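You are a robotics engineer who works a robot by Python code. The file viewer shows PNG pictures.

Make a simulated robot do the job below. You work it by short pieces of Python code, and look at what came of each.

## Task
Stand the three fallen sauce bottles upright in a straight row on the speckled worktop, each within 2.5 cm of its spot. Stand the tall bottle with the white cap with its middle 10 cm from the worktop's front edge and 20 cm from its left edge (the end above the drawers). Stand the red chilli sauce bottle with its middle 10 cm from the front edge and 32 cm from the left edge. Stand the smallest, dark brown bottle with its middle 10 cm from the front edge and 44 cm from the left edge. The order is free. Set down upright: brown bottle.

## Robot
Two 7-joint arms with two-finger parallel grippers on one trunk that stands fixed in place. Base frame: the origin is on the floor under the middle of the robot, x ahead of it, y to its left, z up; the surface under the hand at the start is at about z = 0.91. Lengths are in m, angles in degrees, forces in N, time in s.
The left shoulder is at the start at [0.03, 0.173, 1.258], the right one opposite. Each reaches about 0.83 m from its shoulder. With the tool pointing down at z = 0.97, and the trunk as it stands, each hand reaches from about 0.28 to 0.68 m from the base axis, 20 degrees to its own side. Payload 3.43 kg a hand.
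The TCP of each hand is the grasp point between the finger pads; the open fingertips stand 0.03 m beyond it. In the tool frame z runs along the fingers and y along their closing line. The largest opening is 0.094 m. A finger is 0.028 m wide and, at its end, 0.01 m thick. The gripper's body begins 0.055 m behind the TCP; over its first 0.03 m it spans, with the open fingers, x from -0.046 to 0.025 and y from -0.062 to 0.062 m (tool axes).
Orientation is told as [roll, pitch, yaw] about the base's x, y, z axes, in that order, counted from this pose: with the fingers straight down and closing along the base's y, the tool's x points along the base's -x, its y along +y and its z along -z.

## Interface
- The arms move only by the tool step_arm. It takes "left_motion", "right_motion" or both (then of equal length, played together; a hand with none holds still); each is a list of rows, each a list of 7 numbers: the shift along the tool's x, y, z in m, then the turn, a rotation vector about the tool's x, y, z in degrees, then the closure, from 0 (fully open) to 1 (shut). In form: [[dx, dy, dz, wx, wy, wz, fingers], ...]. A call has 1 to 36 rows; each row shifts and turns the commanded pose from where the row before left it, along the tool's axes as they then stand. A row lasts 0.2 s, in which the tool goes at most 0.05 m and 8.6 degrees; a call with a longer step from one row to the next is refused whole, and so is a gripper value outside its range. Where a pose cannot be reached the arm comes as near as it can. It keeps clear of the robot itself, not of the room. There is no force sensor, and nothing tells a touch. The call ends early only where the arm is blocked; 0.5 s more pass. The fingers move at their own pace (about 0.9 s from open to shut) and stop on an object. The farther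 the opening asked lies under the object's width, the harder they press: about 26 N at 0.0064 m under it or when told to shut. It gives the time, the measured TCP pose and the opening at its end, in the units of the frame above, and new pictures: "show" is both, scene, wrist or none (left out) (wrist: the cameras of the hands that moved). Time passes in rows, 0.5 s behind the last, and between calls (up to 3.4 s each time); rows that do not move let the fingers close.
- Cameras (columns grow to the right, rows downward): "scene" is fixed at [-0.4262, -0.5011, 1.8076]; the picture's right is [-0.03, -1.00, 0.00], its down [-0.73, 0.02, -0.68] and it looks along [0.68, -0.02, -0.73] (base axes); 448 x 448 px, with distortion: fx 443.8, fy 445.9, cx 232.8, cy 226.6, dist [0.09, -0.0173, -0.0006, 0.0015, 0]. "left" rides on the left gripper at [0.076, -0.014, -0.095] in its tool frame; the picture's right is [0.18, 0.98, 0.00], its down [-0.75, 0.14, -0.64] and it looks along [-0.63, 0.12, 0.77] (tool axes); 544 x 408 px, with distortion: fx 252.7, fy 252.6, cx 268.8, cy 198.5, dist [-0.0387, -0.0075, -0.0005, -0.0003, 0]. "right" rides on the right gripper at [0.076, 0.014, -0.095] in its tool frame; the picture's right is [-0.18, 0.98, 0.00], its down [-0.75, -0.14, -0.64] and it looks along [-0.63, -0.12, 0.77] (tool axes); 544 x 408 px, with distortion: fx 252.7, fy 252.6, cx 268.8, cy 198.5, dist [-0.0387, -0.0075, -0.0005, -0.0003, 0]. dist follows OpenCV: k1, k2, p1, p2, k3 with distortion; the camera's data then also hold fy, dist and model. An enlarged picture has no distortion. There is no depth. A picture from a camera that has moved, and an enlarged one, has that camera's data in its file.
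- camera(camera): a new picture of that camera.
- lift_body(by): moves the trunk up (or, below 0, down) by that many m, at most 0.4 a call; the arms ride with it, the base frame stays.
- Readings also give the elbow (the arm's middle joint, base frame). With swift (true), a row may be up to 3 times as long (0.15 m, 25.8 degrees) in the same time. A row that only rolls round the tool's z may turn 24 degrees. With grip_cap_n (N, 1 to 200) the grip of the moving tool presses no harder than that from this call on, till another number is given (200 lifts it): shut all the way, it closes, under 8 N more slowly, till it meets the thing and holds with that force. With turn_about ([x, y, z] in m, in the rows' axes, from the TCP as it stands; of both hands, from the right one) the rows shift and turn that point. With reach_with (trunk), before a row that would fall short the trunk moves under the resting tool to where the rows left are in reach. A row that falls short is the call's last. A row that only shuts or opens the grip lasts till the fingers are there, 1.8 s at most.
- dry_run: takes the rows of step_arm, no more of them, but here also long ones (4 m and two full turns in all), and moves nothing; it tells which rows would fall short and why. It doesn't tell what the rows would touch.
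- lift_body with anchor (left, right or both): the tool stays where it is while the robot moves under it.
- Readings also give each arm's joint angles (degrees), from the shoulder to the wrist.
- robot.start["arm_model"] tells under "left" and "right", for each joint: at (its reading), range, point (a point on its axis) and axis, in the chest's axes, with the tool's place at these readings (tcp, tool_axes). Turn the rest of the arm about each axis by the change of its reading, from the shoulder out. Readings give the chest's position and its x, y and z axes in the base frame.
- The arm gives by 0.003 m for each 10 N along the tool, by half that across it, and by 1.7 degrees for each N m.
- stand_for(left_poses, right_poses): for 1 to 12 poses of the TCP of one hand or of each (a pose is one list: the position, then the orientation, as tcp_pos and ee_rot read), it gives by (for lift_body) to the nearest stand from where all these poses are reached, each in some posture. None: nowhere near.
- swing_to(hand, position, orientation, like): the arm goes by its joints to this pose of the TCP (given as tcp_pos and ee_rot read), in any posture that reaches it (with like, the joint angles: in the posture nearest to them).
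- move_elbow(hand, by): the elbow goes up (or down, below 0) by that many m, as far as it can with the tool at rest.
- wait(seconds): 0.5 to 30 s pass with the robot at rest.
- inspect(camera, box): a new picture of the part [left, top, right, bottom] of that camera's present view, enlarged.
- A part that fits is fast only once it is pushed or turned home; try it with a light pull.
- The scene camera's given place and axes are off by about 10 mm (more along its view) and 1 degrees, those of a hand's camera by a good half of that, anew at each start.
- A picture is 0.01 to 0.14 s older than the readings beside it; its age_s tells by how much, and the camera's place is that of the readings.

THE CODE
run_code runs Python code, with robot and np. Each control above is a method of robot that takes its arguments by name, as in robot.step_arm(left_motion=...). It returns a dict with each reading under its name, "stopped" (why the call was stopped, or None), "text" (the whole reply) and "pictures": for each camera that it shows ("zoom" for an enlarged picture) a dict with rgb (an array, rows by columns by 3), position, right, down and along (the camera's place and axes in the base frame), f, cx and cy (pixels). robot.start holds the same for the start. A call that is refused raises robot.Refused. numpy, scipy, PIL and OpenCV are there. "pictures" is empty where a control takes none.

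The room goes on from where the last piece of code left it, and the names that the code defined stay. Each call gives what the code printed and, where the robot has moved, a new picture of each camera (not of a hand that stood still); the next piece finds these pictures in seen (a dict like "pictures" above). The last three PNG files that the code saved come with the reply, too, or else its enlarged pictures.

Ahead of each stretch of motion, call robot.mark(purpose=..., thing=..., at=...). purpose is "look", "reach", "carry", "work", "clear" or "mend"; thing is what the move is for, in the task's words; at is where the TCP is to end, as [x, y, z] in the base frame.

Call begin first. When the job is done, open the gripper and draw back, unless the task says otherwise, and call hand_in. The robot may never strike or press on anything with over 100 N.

Request:
begin()

```text
The code runs in /workdir/runs/start0.
t: 0.0
left_tcp_pos: [0.3587, -0.059, 1.2782]
left_ee_rot: [0.0, 0.1, -0.1]
left_width: 0.0939
left_joint angles: [-41.2, 26.8, 1.0, 97.9, -16.2, 69.8, 49.7]
left_elbow: [0.1614, 0.156, 1.5548]
right_tcp_pos: [0.1466, -0.5262, 1.2181]
right_ee_rot: [-0.1, 0.0, 0.0]
right_width: 0.0937
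right_joint angles: [61.2, -5.9, -5.2, 111.7, -10.1, 56.1, -62.1]
right_elbow: [0.0298, -0.2889, 1.5621]
trunk travel left (down, up): [-0.375, 0.035]
chest position: [0.0006, 0.0002, 1.258]
chest axes: [[1.0, 0.0, 0.0], [0.0, 1.0, 0.0], [0.0, 0.0, 1.0]]
at 0 s; pictures: scene, right, left
```

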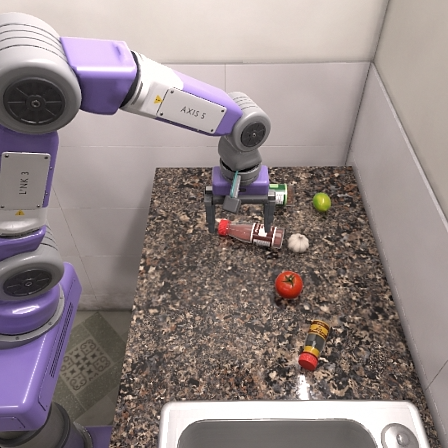

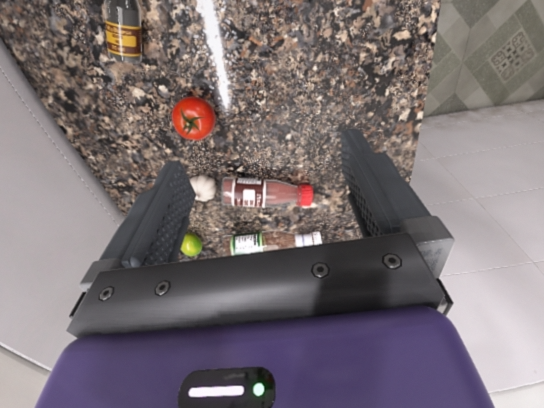

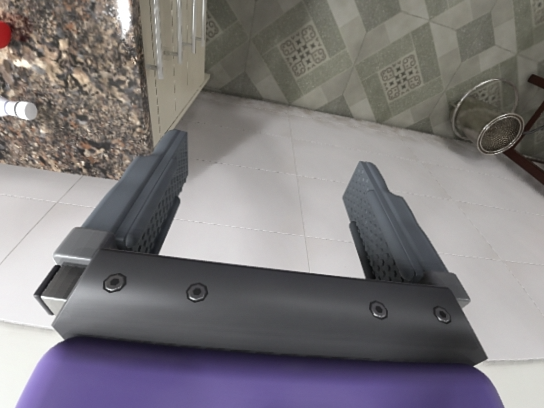

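```python
import numpy as np, cv2
from PIL import Image
S=robot.start
for k,v in S.items():
    if k not in('pictures',): print(k, v)
for k,p in S['pictures'].items():
    print(k,{a:b for a,b in p.items() if a!='rgb'})
r=robot.inspect(camera='scene',box=[130,140,370,380])
print(r['text'])
```

```text
stopped None
text t: 0.0
left_tcp_pos: [0.3587, -0.059, 1.2782]
left_ee_rot: [0.0, 0.1, -0.1]
left_width: 0.0939
left_joint angles: [-41.2, 26.8, 1.0, 97.9, -16.2, 69.8, 49.7]
left_elbow: [0.1614, 0.156, 1.5548]
right_tcp_pos: [0.1466, -0.5262, 1.2181]
right_ee_rot: [-0.1, 0.0, 0.0]
right_width: 0.0937
right_joint angles: [61.2, -5.9, -5.2, 111.7, -10.1, 56.1, -62.1]
right_elbow: [0.0298, -0.2889, 1.5621]
trunk travel left (down, up): [-0.375, 0.035]
chest position: [0.0006, 0.0002, 1.258]
chest axes: [[1.0, 0.0, 0.0], [0.0, 1.0, 0.0], [0.0, 0.0, 1.0]]
t 0.0
left_tcp_pos [0.3587, -0.059, 1.2782]
left_ee_rot [0.0, 0.1, -0.1]
left_width 0.0939
left_joint angles [-41.2, 26.8, 1.0, 97.9, -16.2, 69.8, 49.7]
left_elbow [0.1614, 0.156, 1.5548]
right_tcp_pos [0.1466, -0.5262, 1.2181]
right_ee_rot [-0.1, 0.0, 0.0]
right_width 0.0937
right_joint angles [61.2, -5.9, -5.2, 111.7, -10.1, 56.1, -62.1]
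right_elbow [0.0298, -0.2889, 1.5621]
trunk travel left (down, up) [-0.375, 0.035]
chest position [0.0006, 0.0002, 1.258]
chest axes [[1.0, 0.0, 0.0], [0.0, 1.0, 0.0], [0.0, 0.0, 1.0]]
arm_model {'left': {'at': [-41.15, 26.82, 1.05, 97.94, -16.23, 69.79, 49.73], 'range': [[-129.0, 129.0], [-84.0, 118.0], [-147.0, 147.0], [2.0, 147.0], [-164.0, 164.0], [-115.0, 115.0], [-172.0, 172.0]], 'point': [[0.03, 0.1192, -0.1485], [0.03, 0.1734, 0.0], [0.0629, 0.1761, 0.0909], [0.1629, 0.1567, 0.2954], [0.2359, 0.0859, 0.2945], [0.3586, -0.059, 0.2246], [0.3586, -0.059, 0.1546]], 'axis': [[0.0, 0.3429, 0.9394], [0.6581, 0.7073, -0.2582], [-0.3397, -0.0271, -0.9402], [0.6703, 0.6943, -0.2622], [-0.6066, 0.7161, 0.3455], [0.7631, 0.6463, 0.0], [-0.0001, 0.0, 1.0]], 'slides': [False, False, False, False, False, False, False], 'tcp': [0.3586, -0.059, 0.0196], 'tool_axes': [[-1.0, 0.0, -0.0001], [0.0, 1.0, 0.0], [0.0001, 0.0, -1.0]]}, 'right': {'at': [61.22, -5.9, -5.18, 111.72, -10.15, 56.06, -62.12], 'range': [[-129.0, 129.0], [-84.0, 118.0], [-147.0, 147.0], [2.0, 147.0], [-164.0, 164.0], [-115.0, 115.0], [-172.0, 172.0]], 'point': [[0.03, -0.1192, -0.1485], [0.03, -0.1734, 0.0], [0.0252, -0.1982, 0.0934], [0.0282, -0.2878, 0.3035], [0.0687, -0.3778, 0.2794], [0.1472, -0.5262, 0.1664], [0.1472, -0.5262, 0.0964]], 'axis': [[0.0, 0.3429, -0.9394], [0.8765, 0.4523, 0.1651], [-0.0495, -0.2565, 0.9653], [0.9161, 0.3733, 0.1461], [0.3879, -0.7334, -0.5583], [0.884, 0.4676, 0.0], [0.0, 0.0, -1.0]], 'slides': [False, False, False, False, False, False, False], 'tcp': [0.1472, -0.5262, -0.0386], 'tool_axes': [[-1.0, 0.0, 0.0], [0.0, 1.0, 0.0], [0.0, 0.0, -1.0]]}}
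scene {'position': array([-0.4262, -0.5011,  1.8076]), 'right': array([-0.0276, -0.9996,  0.    ]), 'down': array([-0.7334,  0.0203, -0.6795]), 'along': array([ 0.6793, -0.0188, -0.7336]), 'f': 443.8, 'cx': 232.8, 'cy': 226.6, 'fy': 445.9, 'dist': array([ 0.09  , -0.0173, -0.0006,  0.0015,  0.    ]), 'model': 'radial', 'age_s': 0.048}
right {'position': array([ 0.0715, -0.5115,  1.3151]), 'right': array([1.830e-01, 9.831e-01, 6.000e-04]), 'down': array([ 0.7529, -0.1406,  0.643 ]), 'along': array([ 0.6322, -0.1172, -0.7659]), 'f': 252.7, 'cx': 268.8, 'cy': 198.5, 'fy': 252.6, 'dist': array([-0.0387, -0.0075, -0.0005, -0.0003,  0.    ]), 'model': 'radial', 'age_s': 0.045}
left {'position': array([ 0.2827, -0.073 ,  1.3725]), 'right': array([-0.1837,  0.983 ,  0.0011]), 'down': array([0.7548, 0.1403, 0.6408]), 'along': array([ 0.6298,  0.1186, -0.7677]), 'f': 252.7, 'cx': 268.8, 'cy': 198.5, 'fy': 252.6, 'dist': array([-0.0387, -0.0075, -0.0005, -0.0003,  0.    ]), 'model': 'radial', 'age_s': 0.035}
1.88 times; it has an f, cx and cy of its own
at 0 s; pictures: 002_zoom.png
```

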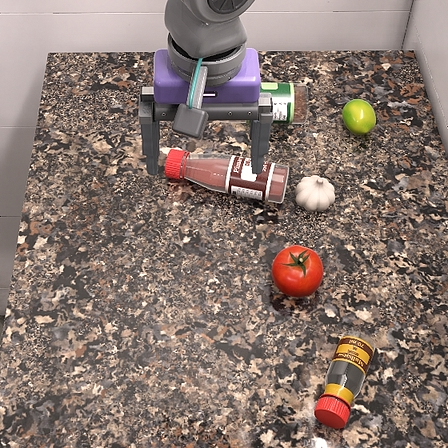

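```python
import os
def sv(p,name,sc=2):
    im=Image.fromarray(np.asarray(p['rgb']).astype(np.uint8))
    if sc!=1: im=im.resize((im.width*sc,im.height*sc),Image.LANCZOS)
    im.save(name)
P0={}
for c in ['scene','left','right']:
    r=robot.camera(camera=c); P0[c]=r['pictures'][c]
    sv(P0[c],f'p0_{c}.png',2)
print(os.getcwd())
```

```text
/workdir/runs/start0
at 0 s; pictures: p0_scene.png, p0_left.png, p0_right.png
```

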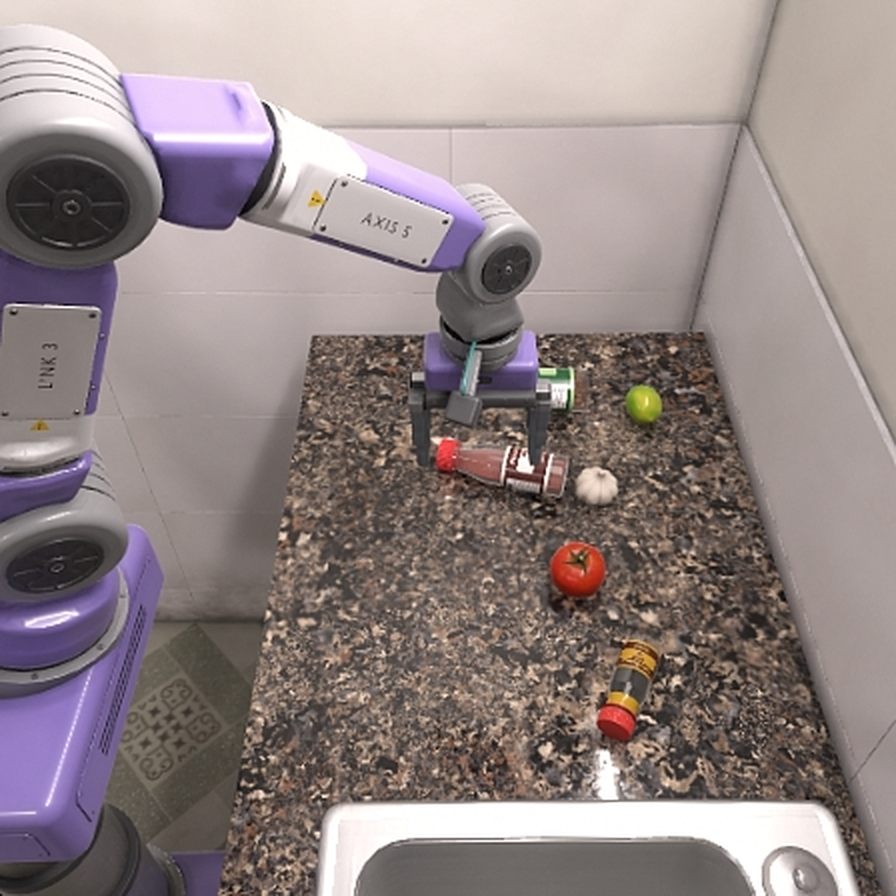

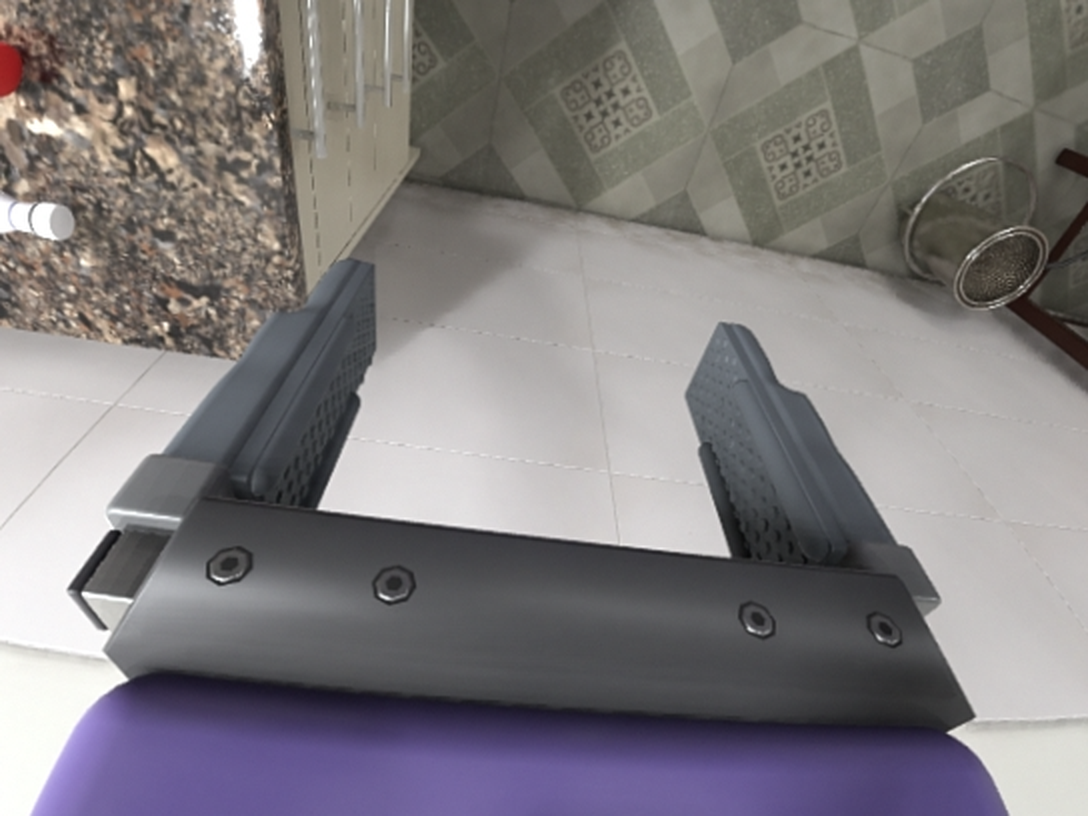

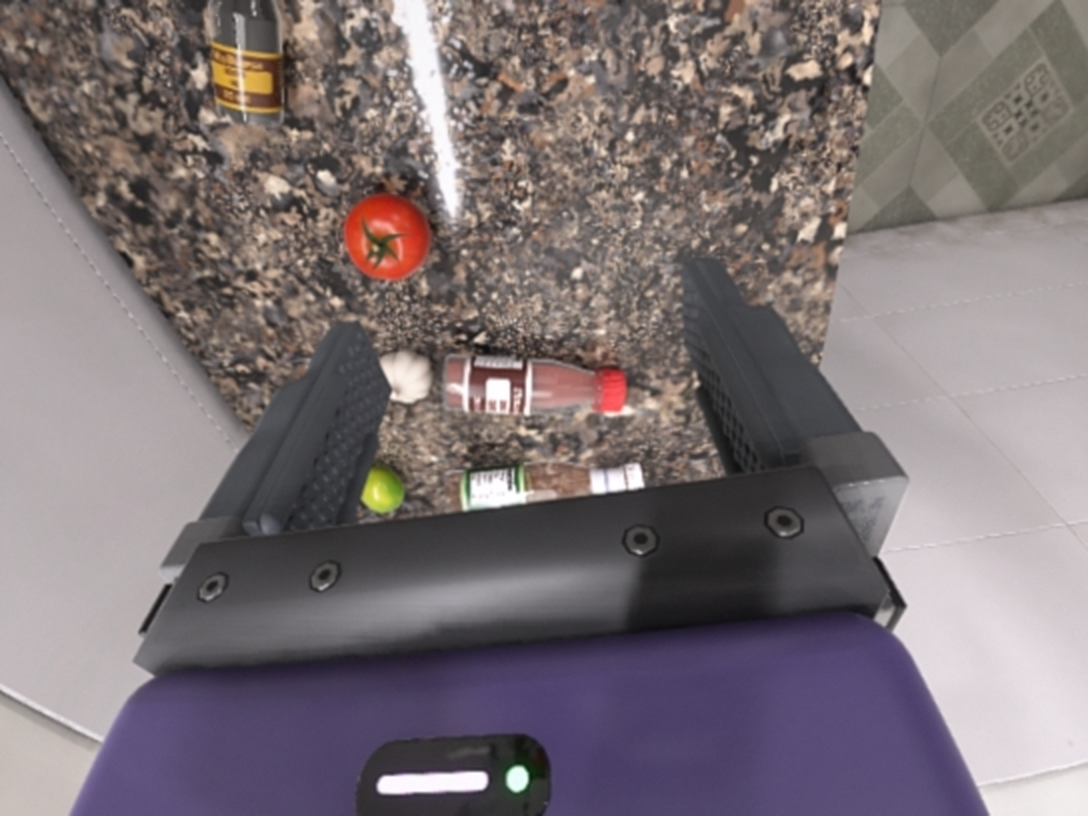

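```python
def ray(p,u,v):
    f=p['f']; fy=p.get('fy',f)
    K=np.array([[f,0,p['cx']],[0,fy,p['cy']],[0,0,1.]])
    d=p.get('dist',None)
    if d is None: d=np.zeros(5)
    x,y=cv2.undistortPoints(np.array([[[u,v]]],float),K,np.asarray(d,float))[0,0]
    r=np.asarray(p['along'])+x*np.asarray(p['right'])+y*np.asarray(p['down'])
    return np.asarray(p['position'],float), r/np.linalg.norm(r)
def onz(p,u,v,z=0.91):
    o,r=ray(p,u,v); return o+r*(z-o[2])/r[2]
def proj(p,X):
    X=np.atleast_2d(np.asarray(X,float))-np.asarray(p['position'])
    c=np.stack([X@np.asarray(p['right']),X@np.asarray(p['down']),X@np.asarray(p['along'])],1)
    f=p['f']; fy=p.get('fy',f)
    K=np.array([[f,0,p['cx']],[0,fy,p['cy']],[0,0,1.]])
    d=p.get('dist',None)
    if d is None: d=np.zeros(5)
    return cv2.projectPoints(c,np.zeros(3),np.zeros(3),K,np.asarray(d,float))[0][:,0]
def tri(obs):
    A=np.zeros((3,3));b=np.zeros(3); L=[]
    for p,u,v in obs:
        o,r=ray(p,u,v); M=np.eye(3)-np.outer(r,r); A+=M;b+=M@o; L.append((o,M))
    X=np.linalg.solve(A,b)
    return X,[np.linalg.norm(M@(X-o)) for o,M in L]
np.set_printoptions(precision=4,suppress=True)
h=lambda a:(a-0.5)/2
for nm,c,pts in [('scene front','scene',[(312,336),(290,490),(265,620),(222,880)]),('scene left','scene',[(312,336),(420,335),(704,333)]),('scene back','scene',[(704,333),(790,590),(885,870)]),
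  ('right front','right',[(882,2),(850,200),(822,360)]),('right back','right',[(0,70),(130,270),(245,435)]),('left front','left',[(278,2),(295,200),(305,290)]),('left left','left',[(2,328),(130,343),(236,358)])]:
    print(nm,[onz(P0[c],h(u),h(v))[:2] for u,v in pts])
print('tomato',tri([(P0['scene'],h(578),h(570)),(P0['right'],h(388),h(237))]))
print('lime',tri([(P0['scene'],h(644),h(404)),(P0['right'],h(382),h(488))]))
print('garlic',tri([(P0['scene'],h(597),h(486)),(P0['right'],h(405),h(377))]))
print('redcap',tri([(P0['scene'],h(447),h(455)),(P0['right'],h(611),h(391))]))
def ortho(p,z=0.91,x0=-0.15,x1=0.75,y0=-0.95,y1=-0.15,s=1000):
    xs=np.arange(x1,x0,-1/s); ys=np.arange(y1,y0,-1/s)
    X,Y=np.meshgrid(xs,ys,indexing='ij')
    pts=np.stack([X.ravel(),Y.ravel(),np.full(X.size,z)],1)
    c=pts-np.asarray(p['position'])
    zc=c@np.asarray(p['along']); xn=c@np.asarray(p['right'])/zc; yn=c@np.asarray(p['down'])/zc
    d=p.get('dist',None); d=np.zeros(5) if d is None else d
    r2=xn*xn+yn*yn; k=1+d[0]*r2+d[1]*r2*r2
    xd=xn*k+2*d[2]*xn*yn+d[3]*(r2+2*xn*xn); yd=yn*k+d[2]*(r2+2*yn*yn)+2*d[3]*xn*yn
    u=p['f']*xd+p['cx']; v=p.get('fy',p['f'])*yd+p['cy']
    bad=(zc<0.01)|(r2>2.5); u[bad]=-10
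    return cv2.remap(np.asarray(p['rgb']).astype(np.uint8),u.reshape(X.shape).astype(np.float32),v.reshape(X.shape).astype(np.float32),cv2.INTER_CUBIC)
def grid(im,x1=0.75,y1=-0.15,s=1000,st=0.05):
    im=im.copy()
    H,W=im.shape[:2]
    for x in np.arange(np.ceil((x1-H/s)/st)*st,x1+1e-6,st):
        r=int(round((x1-x)*s)); cv2.line(im,(0,r),(W,r),(0,255,255),1) if abs(x*10-round(x*10))<1e-3 else None; cv2.putText(im,f'{x:.2f}',(2,r-2),0,0.4,(255,255,0),1)
    for y in np.arange(np.ceil((y1-W/s)/st)*st,y1+1e-6,st):
        c=int(round((y1-y)*s)); cv2.line(im,(c,0),(c,H),(0,255,255),1) if abs(y*10-round(y*10))<1e-3 else None; cv2.putText(im,f'{y:.2f}',(c-18,12),0,0.4,(255,255,0),1)
    return im
for c in P0: Image.fromarray(grid(ortho(P0[c]))).save(f'o_{c}.png')
```

```text
scene front [array([ 0.6611, -0.2901]), array([ 0.3462, -0.2891]), array([ 0.1478, -0.2817]), array([-0.1324, -0.2793])]
scene left [array([ 0.6611, -0.2901]), array([ 0.6595, -0.4587]), array([ 0.65 , -0.902])]
scene back [array([ 0.65 , -0.902]), array([ 0.1737, -0.9039]), array([-0.1365, -0.9022])]
right front [array([ 0.115 , -0.2902]), array([ 0.2484, -0.2894]), array([ 0.4099, -0.2858])]
right back [array([ 0.03, -0.9 ]), array([ 0.1943, -0.9025]), array([ 0.3996, -0.91  ])]
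left front [array([ 0.3226, -0.2607]), array([ 0.4726, -0.2618]), array([ 0.5651, -0.2617])]
left left [array([ 0.6727, -0.6163]), array([ 0.6677, -0.467 ]), array([ 0.6675, -0.3491])]
tomato (array([ 0.2079, -0.6587,  0.9141]), [np.float64(0.004138606874704701), np.float64(0.00413860687470468)])
lime (array([ 0.4945, -0.7815,  0.9197]), [np.float64(0.006394985652746996), np.float64(0.006394985652747123)])
garlic (array([ 0.3534, -0.7007,  0.9035]), [np.float64(0.005032289663660251), np.float64(0.005032289663660359)])
redcap (array([ 0.472 , -0.4963,  0.8365]), [np.float64(0.0013206074484653327), np.float64(0.0013206074484651434)])
at 0 s; pictures: o_scene.png, o_left.png, o_right.png
```

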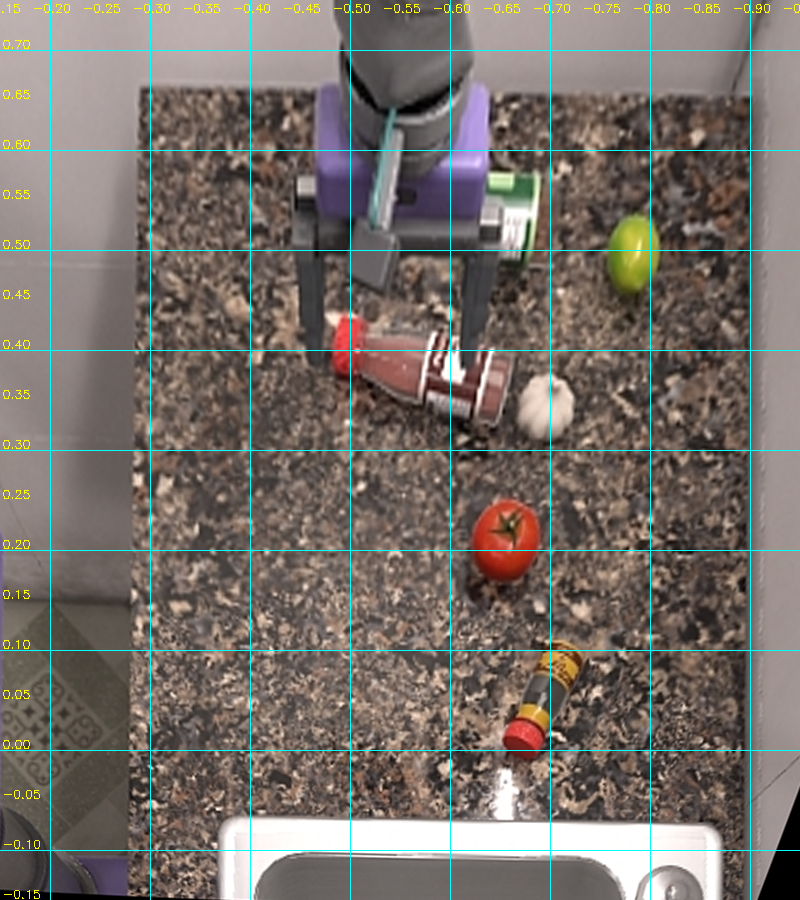

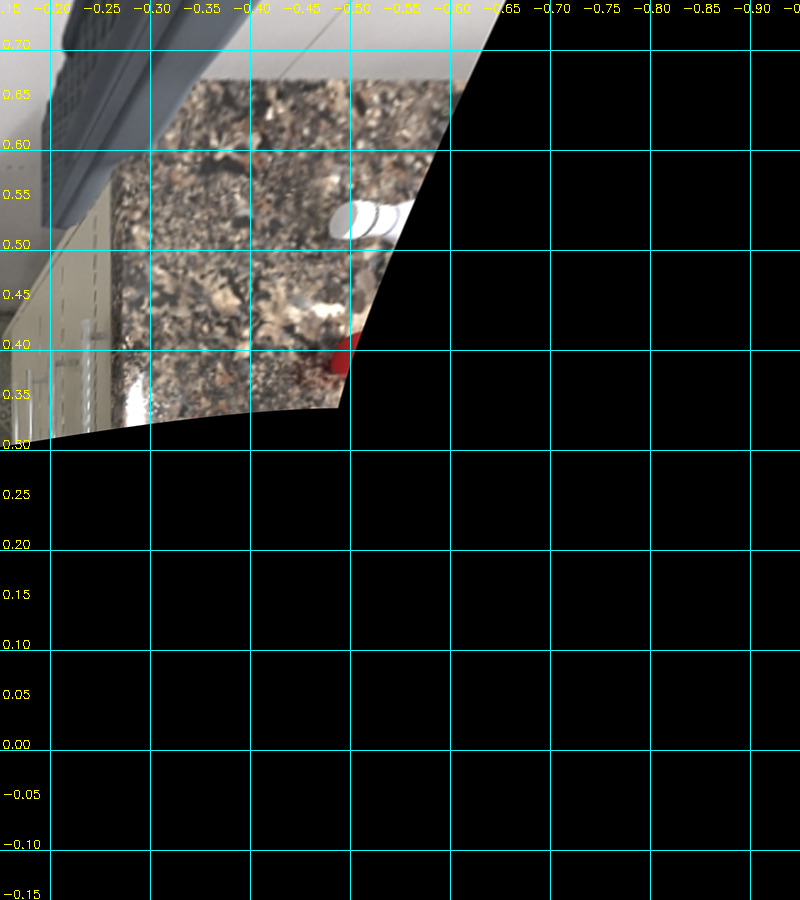

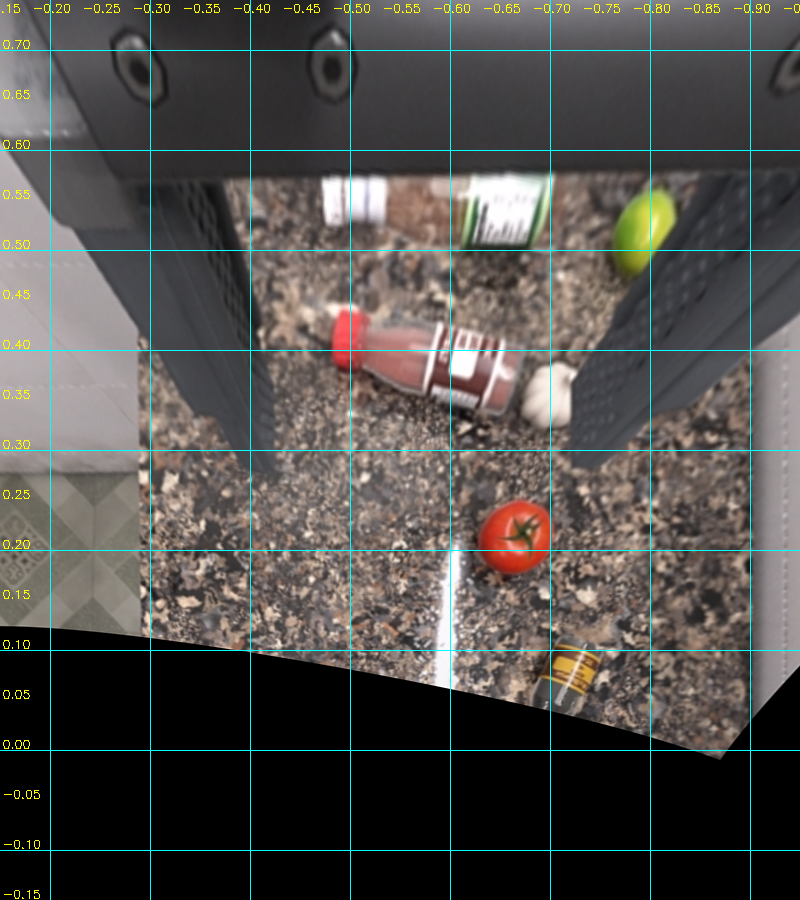

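```python
def zoom(c,box):
    return robot.inspect(camera=c,box=[int(b) for b in box])['pictures']['zoom']
Z={}
Z['s_red']=zoom('scene',[210,190,310,290])
Z['s_brown']=zoom('scene',[275,305,355,385])
Z['r_two']=zoom('right',[205,160,345,265])
for k in Z: 
    print(k,{a:b for a,b in Z[k].items() if a!='rgb'},Z[k]['rgb'].shape); sv(Z[k],k+'.png',2)
```

```text
s_red {'position': array([-0.4262, -0.5011,  1.8076]), 'right': array([-0.0276, -0.9996,  0.    ]), 'down': array([-0.7334,  0.0203, -0.6795]), 'along': array([ 0.6793, -0.0188, -0.7336]), 'f': 1994.1, 'cx': 102.4, 'cy': 164.1, 'age_s': 0.048} (448, 448, 3)
s_brown {'position': array([-0.4262, -0.5011,  1.8076]), 'right': array([-0.0276, -0.9996,  0.    ]), 'down': array([-0.7334,  0.0203, -0.6795]), 'along': array([ 0.6793, -0.0188, -0.7336]), 'f': 2505.4, 'cx': -235.0, 'cy': -434.5, 'age_s': 0.048} (448, 448, 3)
r_two {'position': array([ 0.0715, -0.5115,  1.3151]), 'right': array([0.183 , 0.9831, 0.0006]), 'down': array([ 0.7529, -0.1406,  0.643 ]), 'along': array([ 0.6322, -0.1172, -0.7659]), 'f': 975.8, 'cx': 247.7, 'cy': 150.0, 'age_s': 0.045} (410, 544, 3)
at 0 s; pictures: s_red.png, s_brown.png, r_two.png
```

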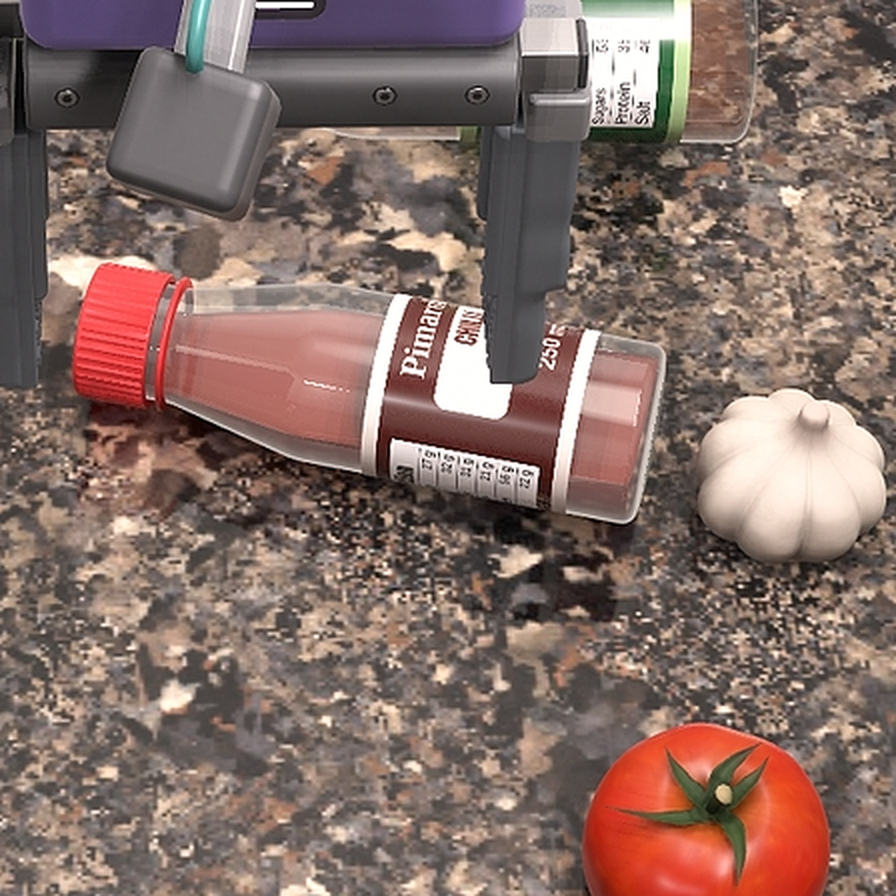

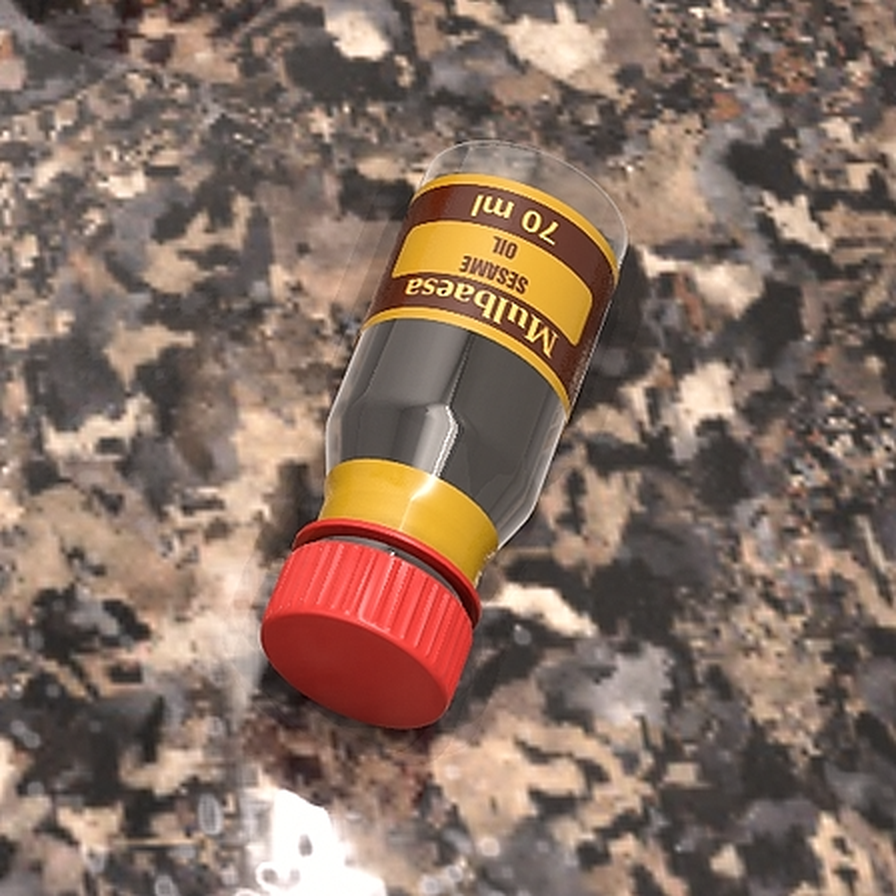

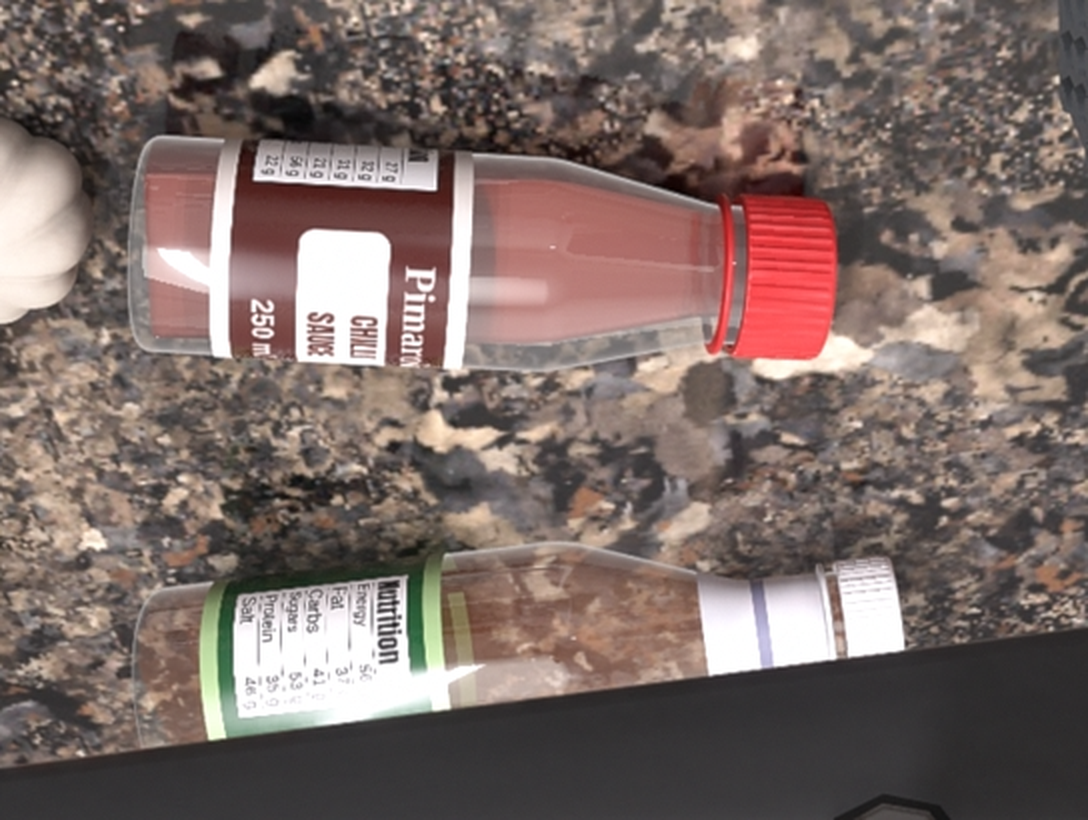

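```python
X0,X1,Y0,Y1,SC=-0.15,0.75,-0.95,-0.15,1500
def tiles(c,box,zf):
    W,H=(448,448) if c=='scene' else (544,408)
    w,hh=W/zf,H/zf
    l,t,r,b=box
    nx=max(1,int(np.ceil((r-l-w)/(w*0.85)))+1); ny=max(1,int(np.ceil((b-t-hh)/(hh*0.85)))+1)
    out=[]
    for u in np.linspace(l,max(l,r-w),nx):
        for v in np.linspace(t,max(t,b-hh),ny):
            out.append(zoom(c,[u,v,min(W,u+w),min(H,v+hh)]))
    return out
def warp(T,pts,shape,pose=None):
    # T: tiles of one view; pts Nx3; pose optional (pos,R cols right,down,along)
    p=T[0]
    pos,Rm=(np.asarray(p['position']),np.stack([p['right'],p['down'],p['along']],1)) if pose is None else pose
    c=(pts-pos)@Rm; zc=c[:,2]; xn=(c[:,0]/zc).reshape(shape); yn=(c[:,1]/zc).reshape(shape); ok=(zc>0.01).reshape(shape)
    out=np.zeros(shape+(3,),np.uint8); best=np.zeros(shape)
    for p in T:
        u=p['f']*xn+p['cx']; v=p['f']*yn+p['cy']; H,W=p['rgb'].shape[:2]
        m=np.minimum(np.minimum(u,W-1-u),np.minimum(v,H-1-v)); sel=ok&(m>best)
        if not sel.any(): continue
        im=cv2.remap(np.asarray(p['rgb']).astype(np.uint8),u.astype(np.float32),v.astype(np.float32),cv2.INTER_LINEAR)
        out[sel]=im[sel]; best[sel]=m[sel]
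    return out,best>0
def mosaic(T,z=0.91,pose=None,x0=X0,x1=X1,y0=Y0,y1=Y1,s=SC):
    xs=x1-np.arange(int(round((x1-x0)*s)))/s; ys=y1-np.arange(int(round((y1-y0)*s)))/s
    X,Y=np.meshgrid(xs,ys,indexing='ij')
    return warp(T,np.stack([X.ravel(),Y.ravel(),np.full(X.size,z)],1),X.shape,pose)
V={}
V['s0']=dict(cam='scene',T=tiles('scene',[100,150,448,448],4))
V['r0']=dict(cam='right',T=tiles('right',[0,0,460,275],3))
V['l0']=dict(cam='left',T=tiles('left',[0,0,185,195],4))
for k,v in V.items():
    v['M'],v['ok']=mosaic(v['T']); print(k,len(v['T']))
    Image.fromarray(grid(v['M'],s=SC)).save(f'm_{k}.png')
```

```text
s0 12
r0 9
l0 6
at 0 s; pictures: m_s0.png, m_r0.png, m_l0.png
```

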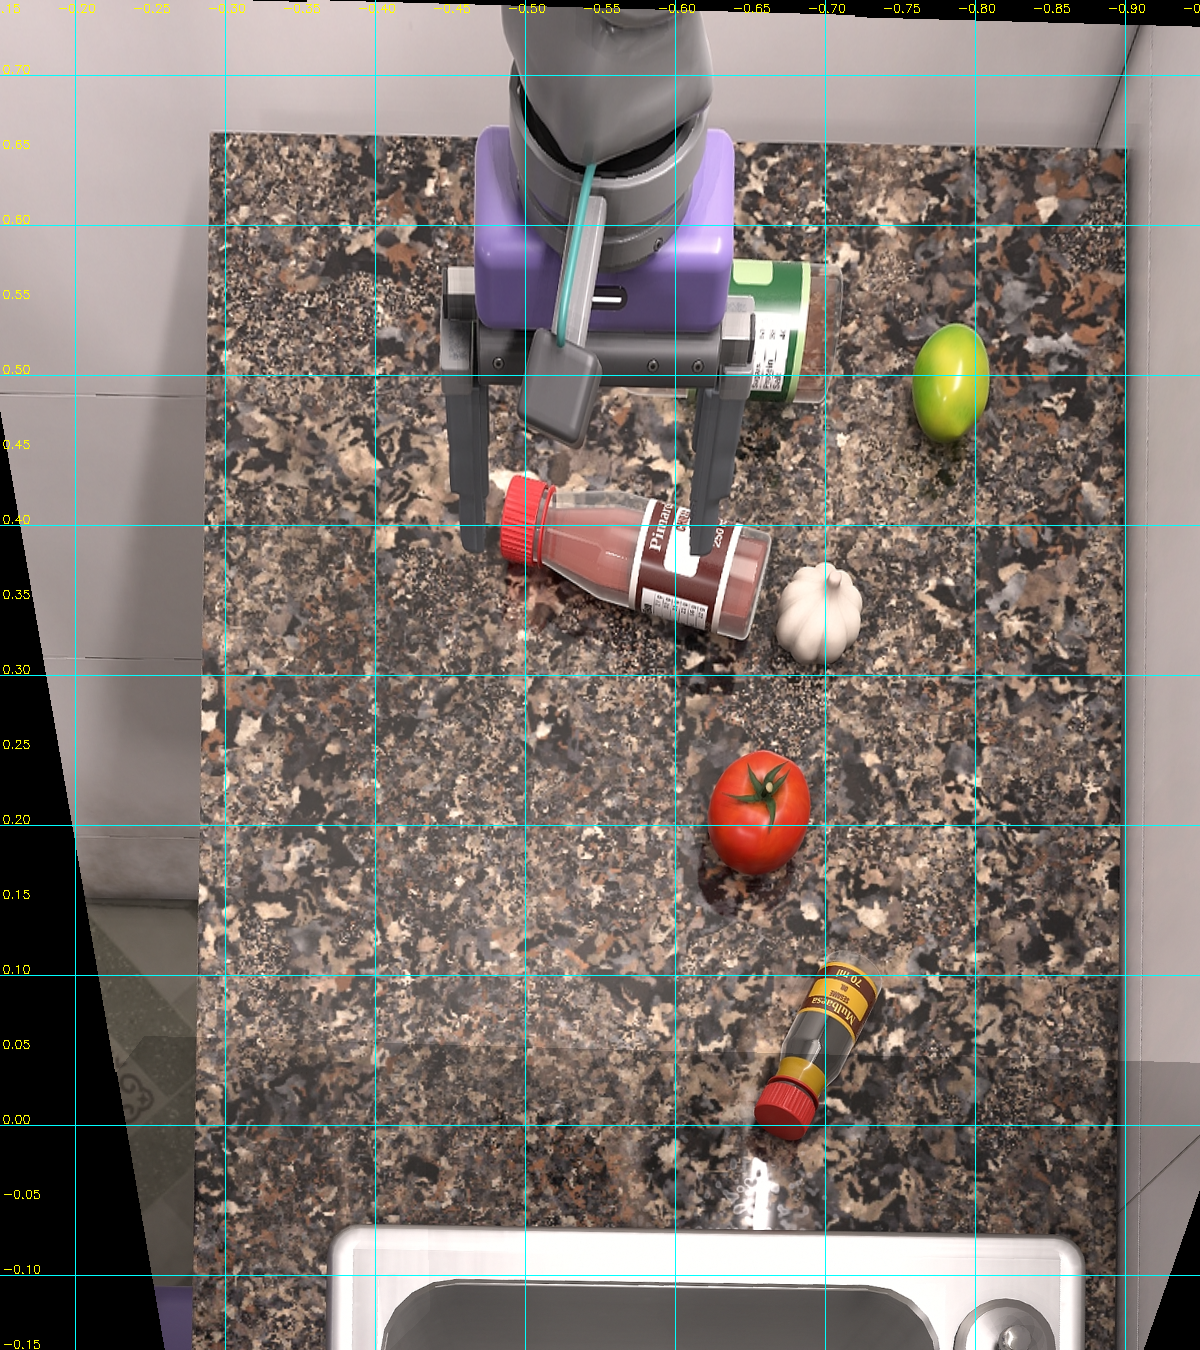

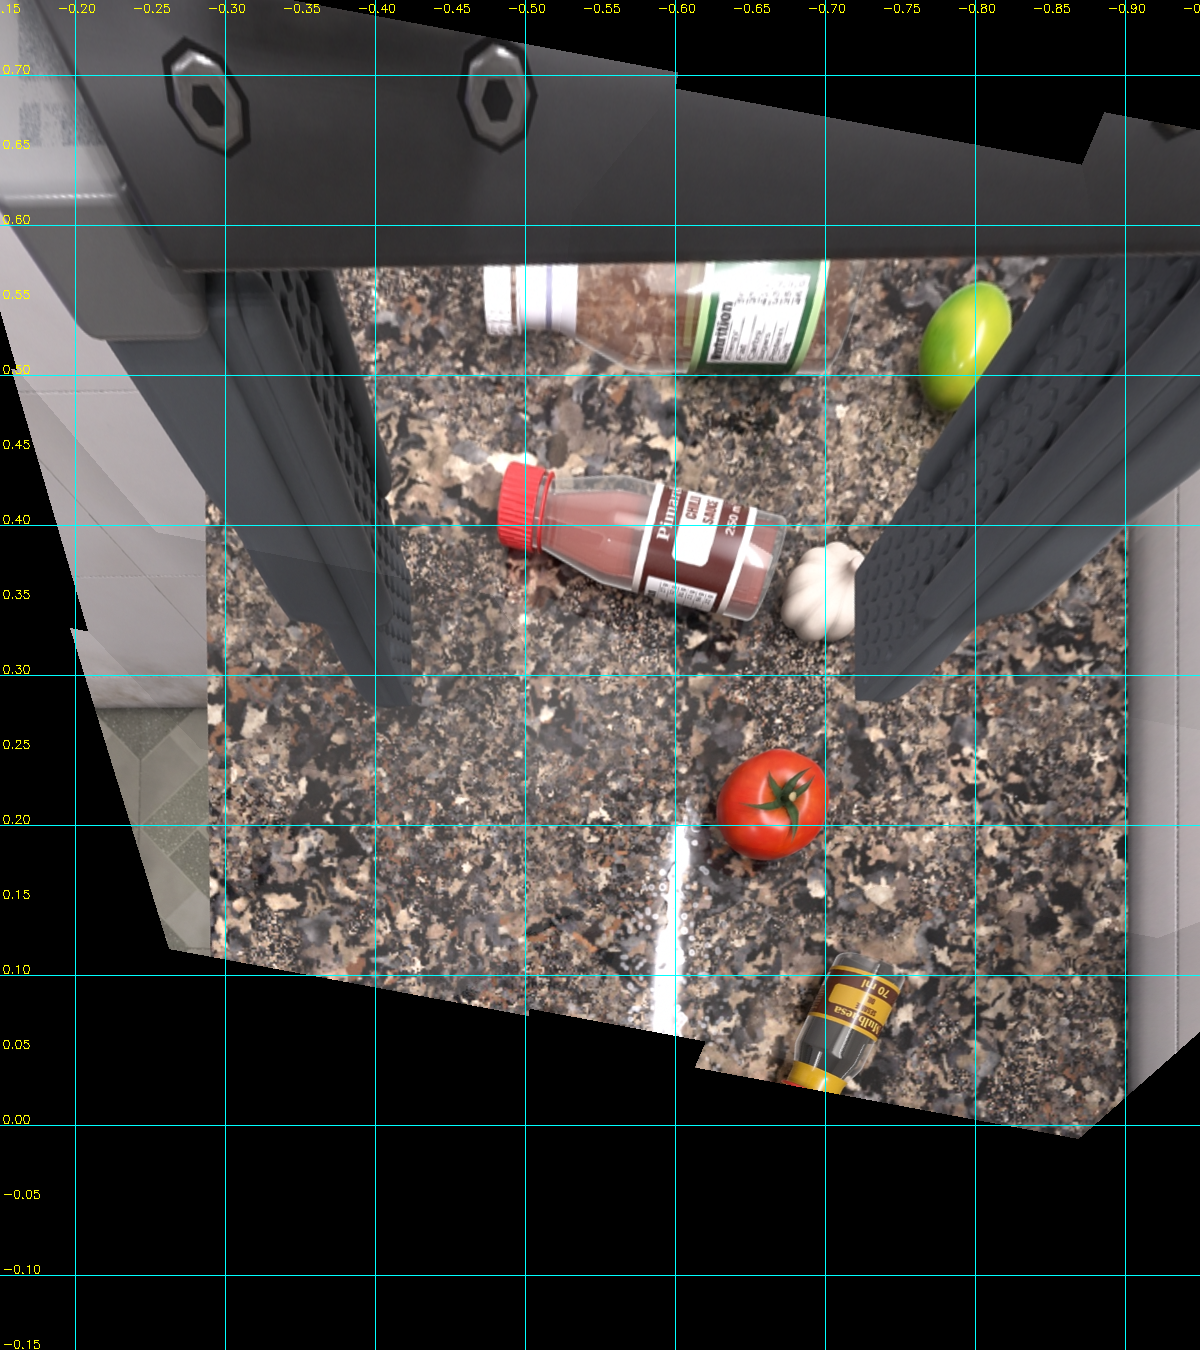

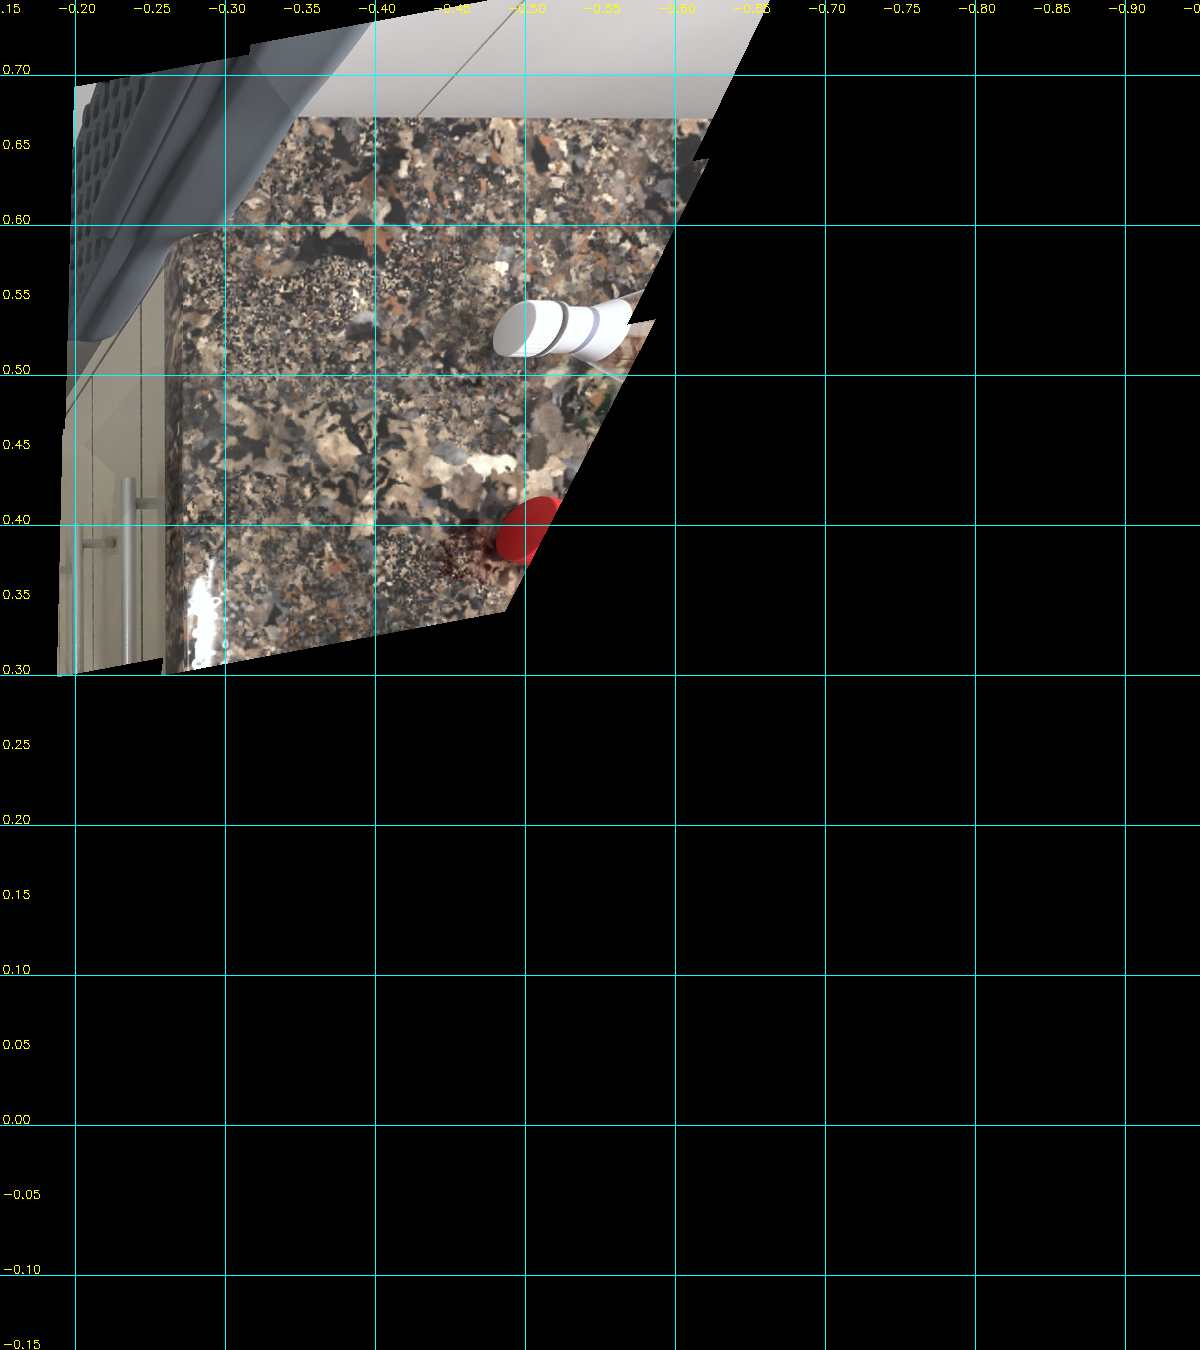

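```python
from scipy.spatial.transform import Rotation as Rot
from scipy.optimize import least_squares
def nompose(p): 
    Rm=np.stack([p['right'],p['down'],p['along']],1); U,_,Vt=np.linalg.svd(Rm)
    return np.asarray(p['position'],float),U@Vt
CAL={'scene':np.zeros(6),'left':np.zeros(6),'right':np.zeros(6)}; ZT=0.91
DV={}
def cpose(p,cam,cal=None,dv=None):
    c=(CAL if cal is None else cal)[cam]; pos,Rm=nompose(p)
    if dv is not None: c=c+dv
    return pos+Rm@c[:3], Rm@Rot.from_rotvec(c[3:]).as_matrix()
def vpose(k): return cpose(V[k]['T'][0],V[k]['cam'],dv=DV.get(k))
def remosaic(k):
    v=V[k]; v['pose']=vpose(k); v['z']=ZT
    v['M'],v['ok']=mosaic(v['T'],ZT,v['pose'])
def match(a,b,hw=24,sr=45,step=30,thr=0.72):
    A,B=V[a],V[b]
    def prep(M):
        g=cv2.cvtColor(M,cv2.COLOR_RGB2GRAY).astype(np.float32)
        return cv2.GaussianBlur(g,(0,0),1.2)-cv2.GaussianBlur(g,(0,0),10)
    ga,gb=prep(A['M']),prep(B['M']); out=[]
    H,W=ga.shape
    for r in range(hw+sr,H-hw-sr,step):
        for c in range(hw+sr,W-hw-sr,step):
            x,y=X1-r/SC,Y1-c/SC
            if not(-0.05<x<0.64 and -0.88<y<-0.305): continue
            if not A['ok'][r-hw:r+hw+1,c-hw:c+hw+1].all() or not B['ok'][r-hw:r+hw+1,c-hw:c+hw+1].all(): continue
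            t=ga[r-hw:r+hw+1,c-hw:c+hw+1]
            if t.std()<10: continue
            res=cv2.matchTemplate(gb[r-hw-sr:r+hw+sr+1,c-hw-sr:c+hw+sr+1],t,cv2.TM_CCOEFF_NORMED)
            i,j=np.unravel_index(res.argmax(),res.shape)
            if res[i,j]<thr or i in(0,2*sr) or j in(0,2*sr): continue
            di=0.5*(res[i-1,j]-res[i+1,j])/(res[i-1,j]-2*res[i,j]+res[i+1,j]); dj=0.5*(res[i,j-1]-res[i,j+1])/(res[i,j-1]-2*res[i,j]+res[i,j+1])
            out.append([x,y,X1-(r+i-sr+di)/SC,Y1-(c+j-sr+dj)/SC])
    out=np.array(out).reshape(-1,4)
    if len(out)<8: return None
    Hm,inl=cv2.findHomography(out[:,:2]*1000,out[:,2:]*1000,cv2.RANSAC,0.8)
    out=out[inl.ravel()>0]
    if len(out)<8: return None
    def rays(v,xy):
        P=np.c_[xy,np.full(len(xy),v['z'])]; d=(P-v['pose'][0])@v['pose'][1]; return d/np.linalg.norm(d,axis=1,keepdims=True)
    return rays(A,out[:,:2]),rays(B,out[:,2:])
MT={}
def solve(verbose=True):
    global ZT
    ks=[k for k in V if V[k]['cam']!='scene' and any(k in m for m in MT)]
    def unpack(x):
        cal={'scene':x[0:6],'left':x[6:12],'right':x[12:18]}
        return cal,x[18],{k:x[19+6*i:25+6*i] for i,k in enumerate(ks)}
    def hit(k,d,cal,z,dv):
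        pos,Rm=cpose(V[k]['T'][0],V[k]['cam'],cal,dv.get(k)); w=d@Rm.T
        return (pos+w*((z-pos[2])/w[:,2])[:,None])[:,:2]
    def f(x,rep=False):
        cal,z,dv=unpack(x); r=[]
        for (a,b),(da,db) in MT.items():
            e=hit(a,da,cal,z,dv)-hit(b,db,cal,z,dv)
            if rep: print(a,b,len(da),'rms mm',np.sqrt((e**2).mean())*1000)
            r.append(e.ravel()/0.0005/max(1,np.sqrt(len(da)/40)))
        r+= [x[0:3]/np.array([.007,.007,.014]),x[3:6]/np.radians(0.7),x[6:9]/.004,x[9:12]/np.radians(.45),x[12:15]/.004,x[15:18]/np.radians(.45),[(z-0.91)/0.01]]
        for k in ks: r+=[dv[k][:3]/0.0006,dv[k][3:]/np.radians(0.1)]
        r+=EXTRA(cal,z,dv)
        return np.concatenate(r)
    x0=np.r_[CAL['scene'],CAL['left'],CAL['right'],ZT,np.zeros(6*len(ks))]
    s=least_squares(f,x0,x_scale=0.01)
    cal,ZT,dv=unpack(s.x); CAL.update(cal); DV.update(dv)
    sd=np.sqrt(np.diag(np.linalg.inv(s.jac.T@s.jac)))
    if verbose:
        f(s.x,True)
        for i,c in enumerate(['scene','left','right']): print(c,CAL[c][:3]*1000,np.degrees(CAL[c][3:]),'sd',sd[6*i:6*i+3]*1000,np.degrees(sd[6*i+3:6*i+6]))
        print('ZT',ZT,sd[18])
EXTRA=lambda cal,z,dv:[]
for k in V: remosaic(k)
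for it in range(2):
    for a,b in [('s0','r0'),('s0','l0'),('r0','l0')]:
        m=match(a,b)
        if m is not None: MT[(a,b)]=m
    solve()
    for k in V: remosaic(k)
for k in V: Image.fromarray(grid(V[k]['M'],s=SC)).save(f'm_{k}.png')
```

```text
s0 r0 398 rms mm 0.1145879514317678
s0 l0 100 rms mm 0.07770379633803173
r0 l0 45 rms mm 0.10945232004130273
scene [ 4.4809  0.8167 -3.9542] [ 0.3529 -0.4279 -0.8205] sd [3.9397 3.1262 7.3576] [0.0824 0.1865 0.1895]
left [-1.7453 -1.6105  3.0873] [ 0.1218 -0.4225 -0.2762] sd [3.3929 3.1924 2.9496] [0.1517 0.2111 0.2215]
right [ 2.8692  1.6228 -3.7029] [0.472  0.0338 0.4158] sd [3.1583 2.762  2.8517] [0.1247 0.1926 0.2141]
ZT 0.9066703307082037 0.00457172791995881
s0 r0 423 rms mm 0.09329034530007509
s0 l0 102 rms mm 0.054360754115332366
r0 l0 48 rms mm 0.10342481792605483
scene [ 4.5911  0.9261 -3.7934] [ 0.3546 -0.4345 -0.8179] sd [3.9376 3.1202 7.3505] [0.0805 0.1864 0.1895]
left [-1.6752 -1.5018  3.089 ] [ 0.1448 -0.4276 -0.2768] sd [3.3921 3.1914 2.9447] [0.15   0.2085 0.2211]
right [ 2.8116  1.5654 -3.7   ] [0.4745 0.0401 0.4202] sd [3.1577 2.7615 2.849 ] [0.1236 0.1926 0.214 ]
ZT 0.9066995750761503 0.004566791237854334
at 0 s; pictures: m_s0.png, m_r0.png, m_l0.png
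```

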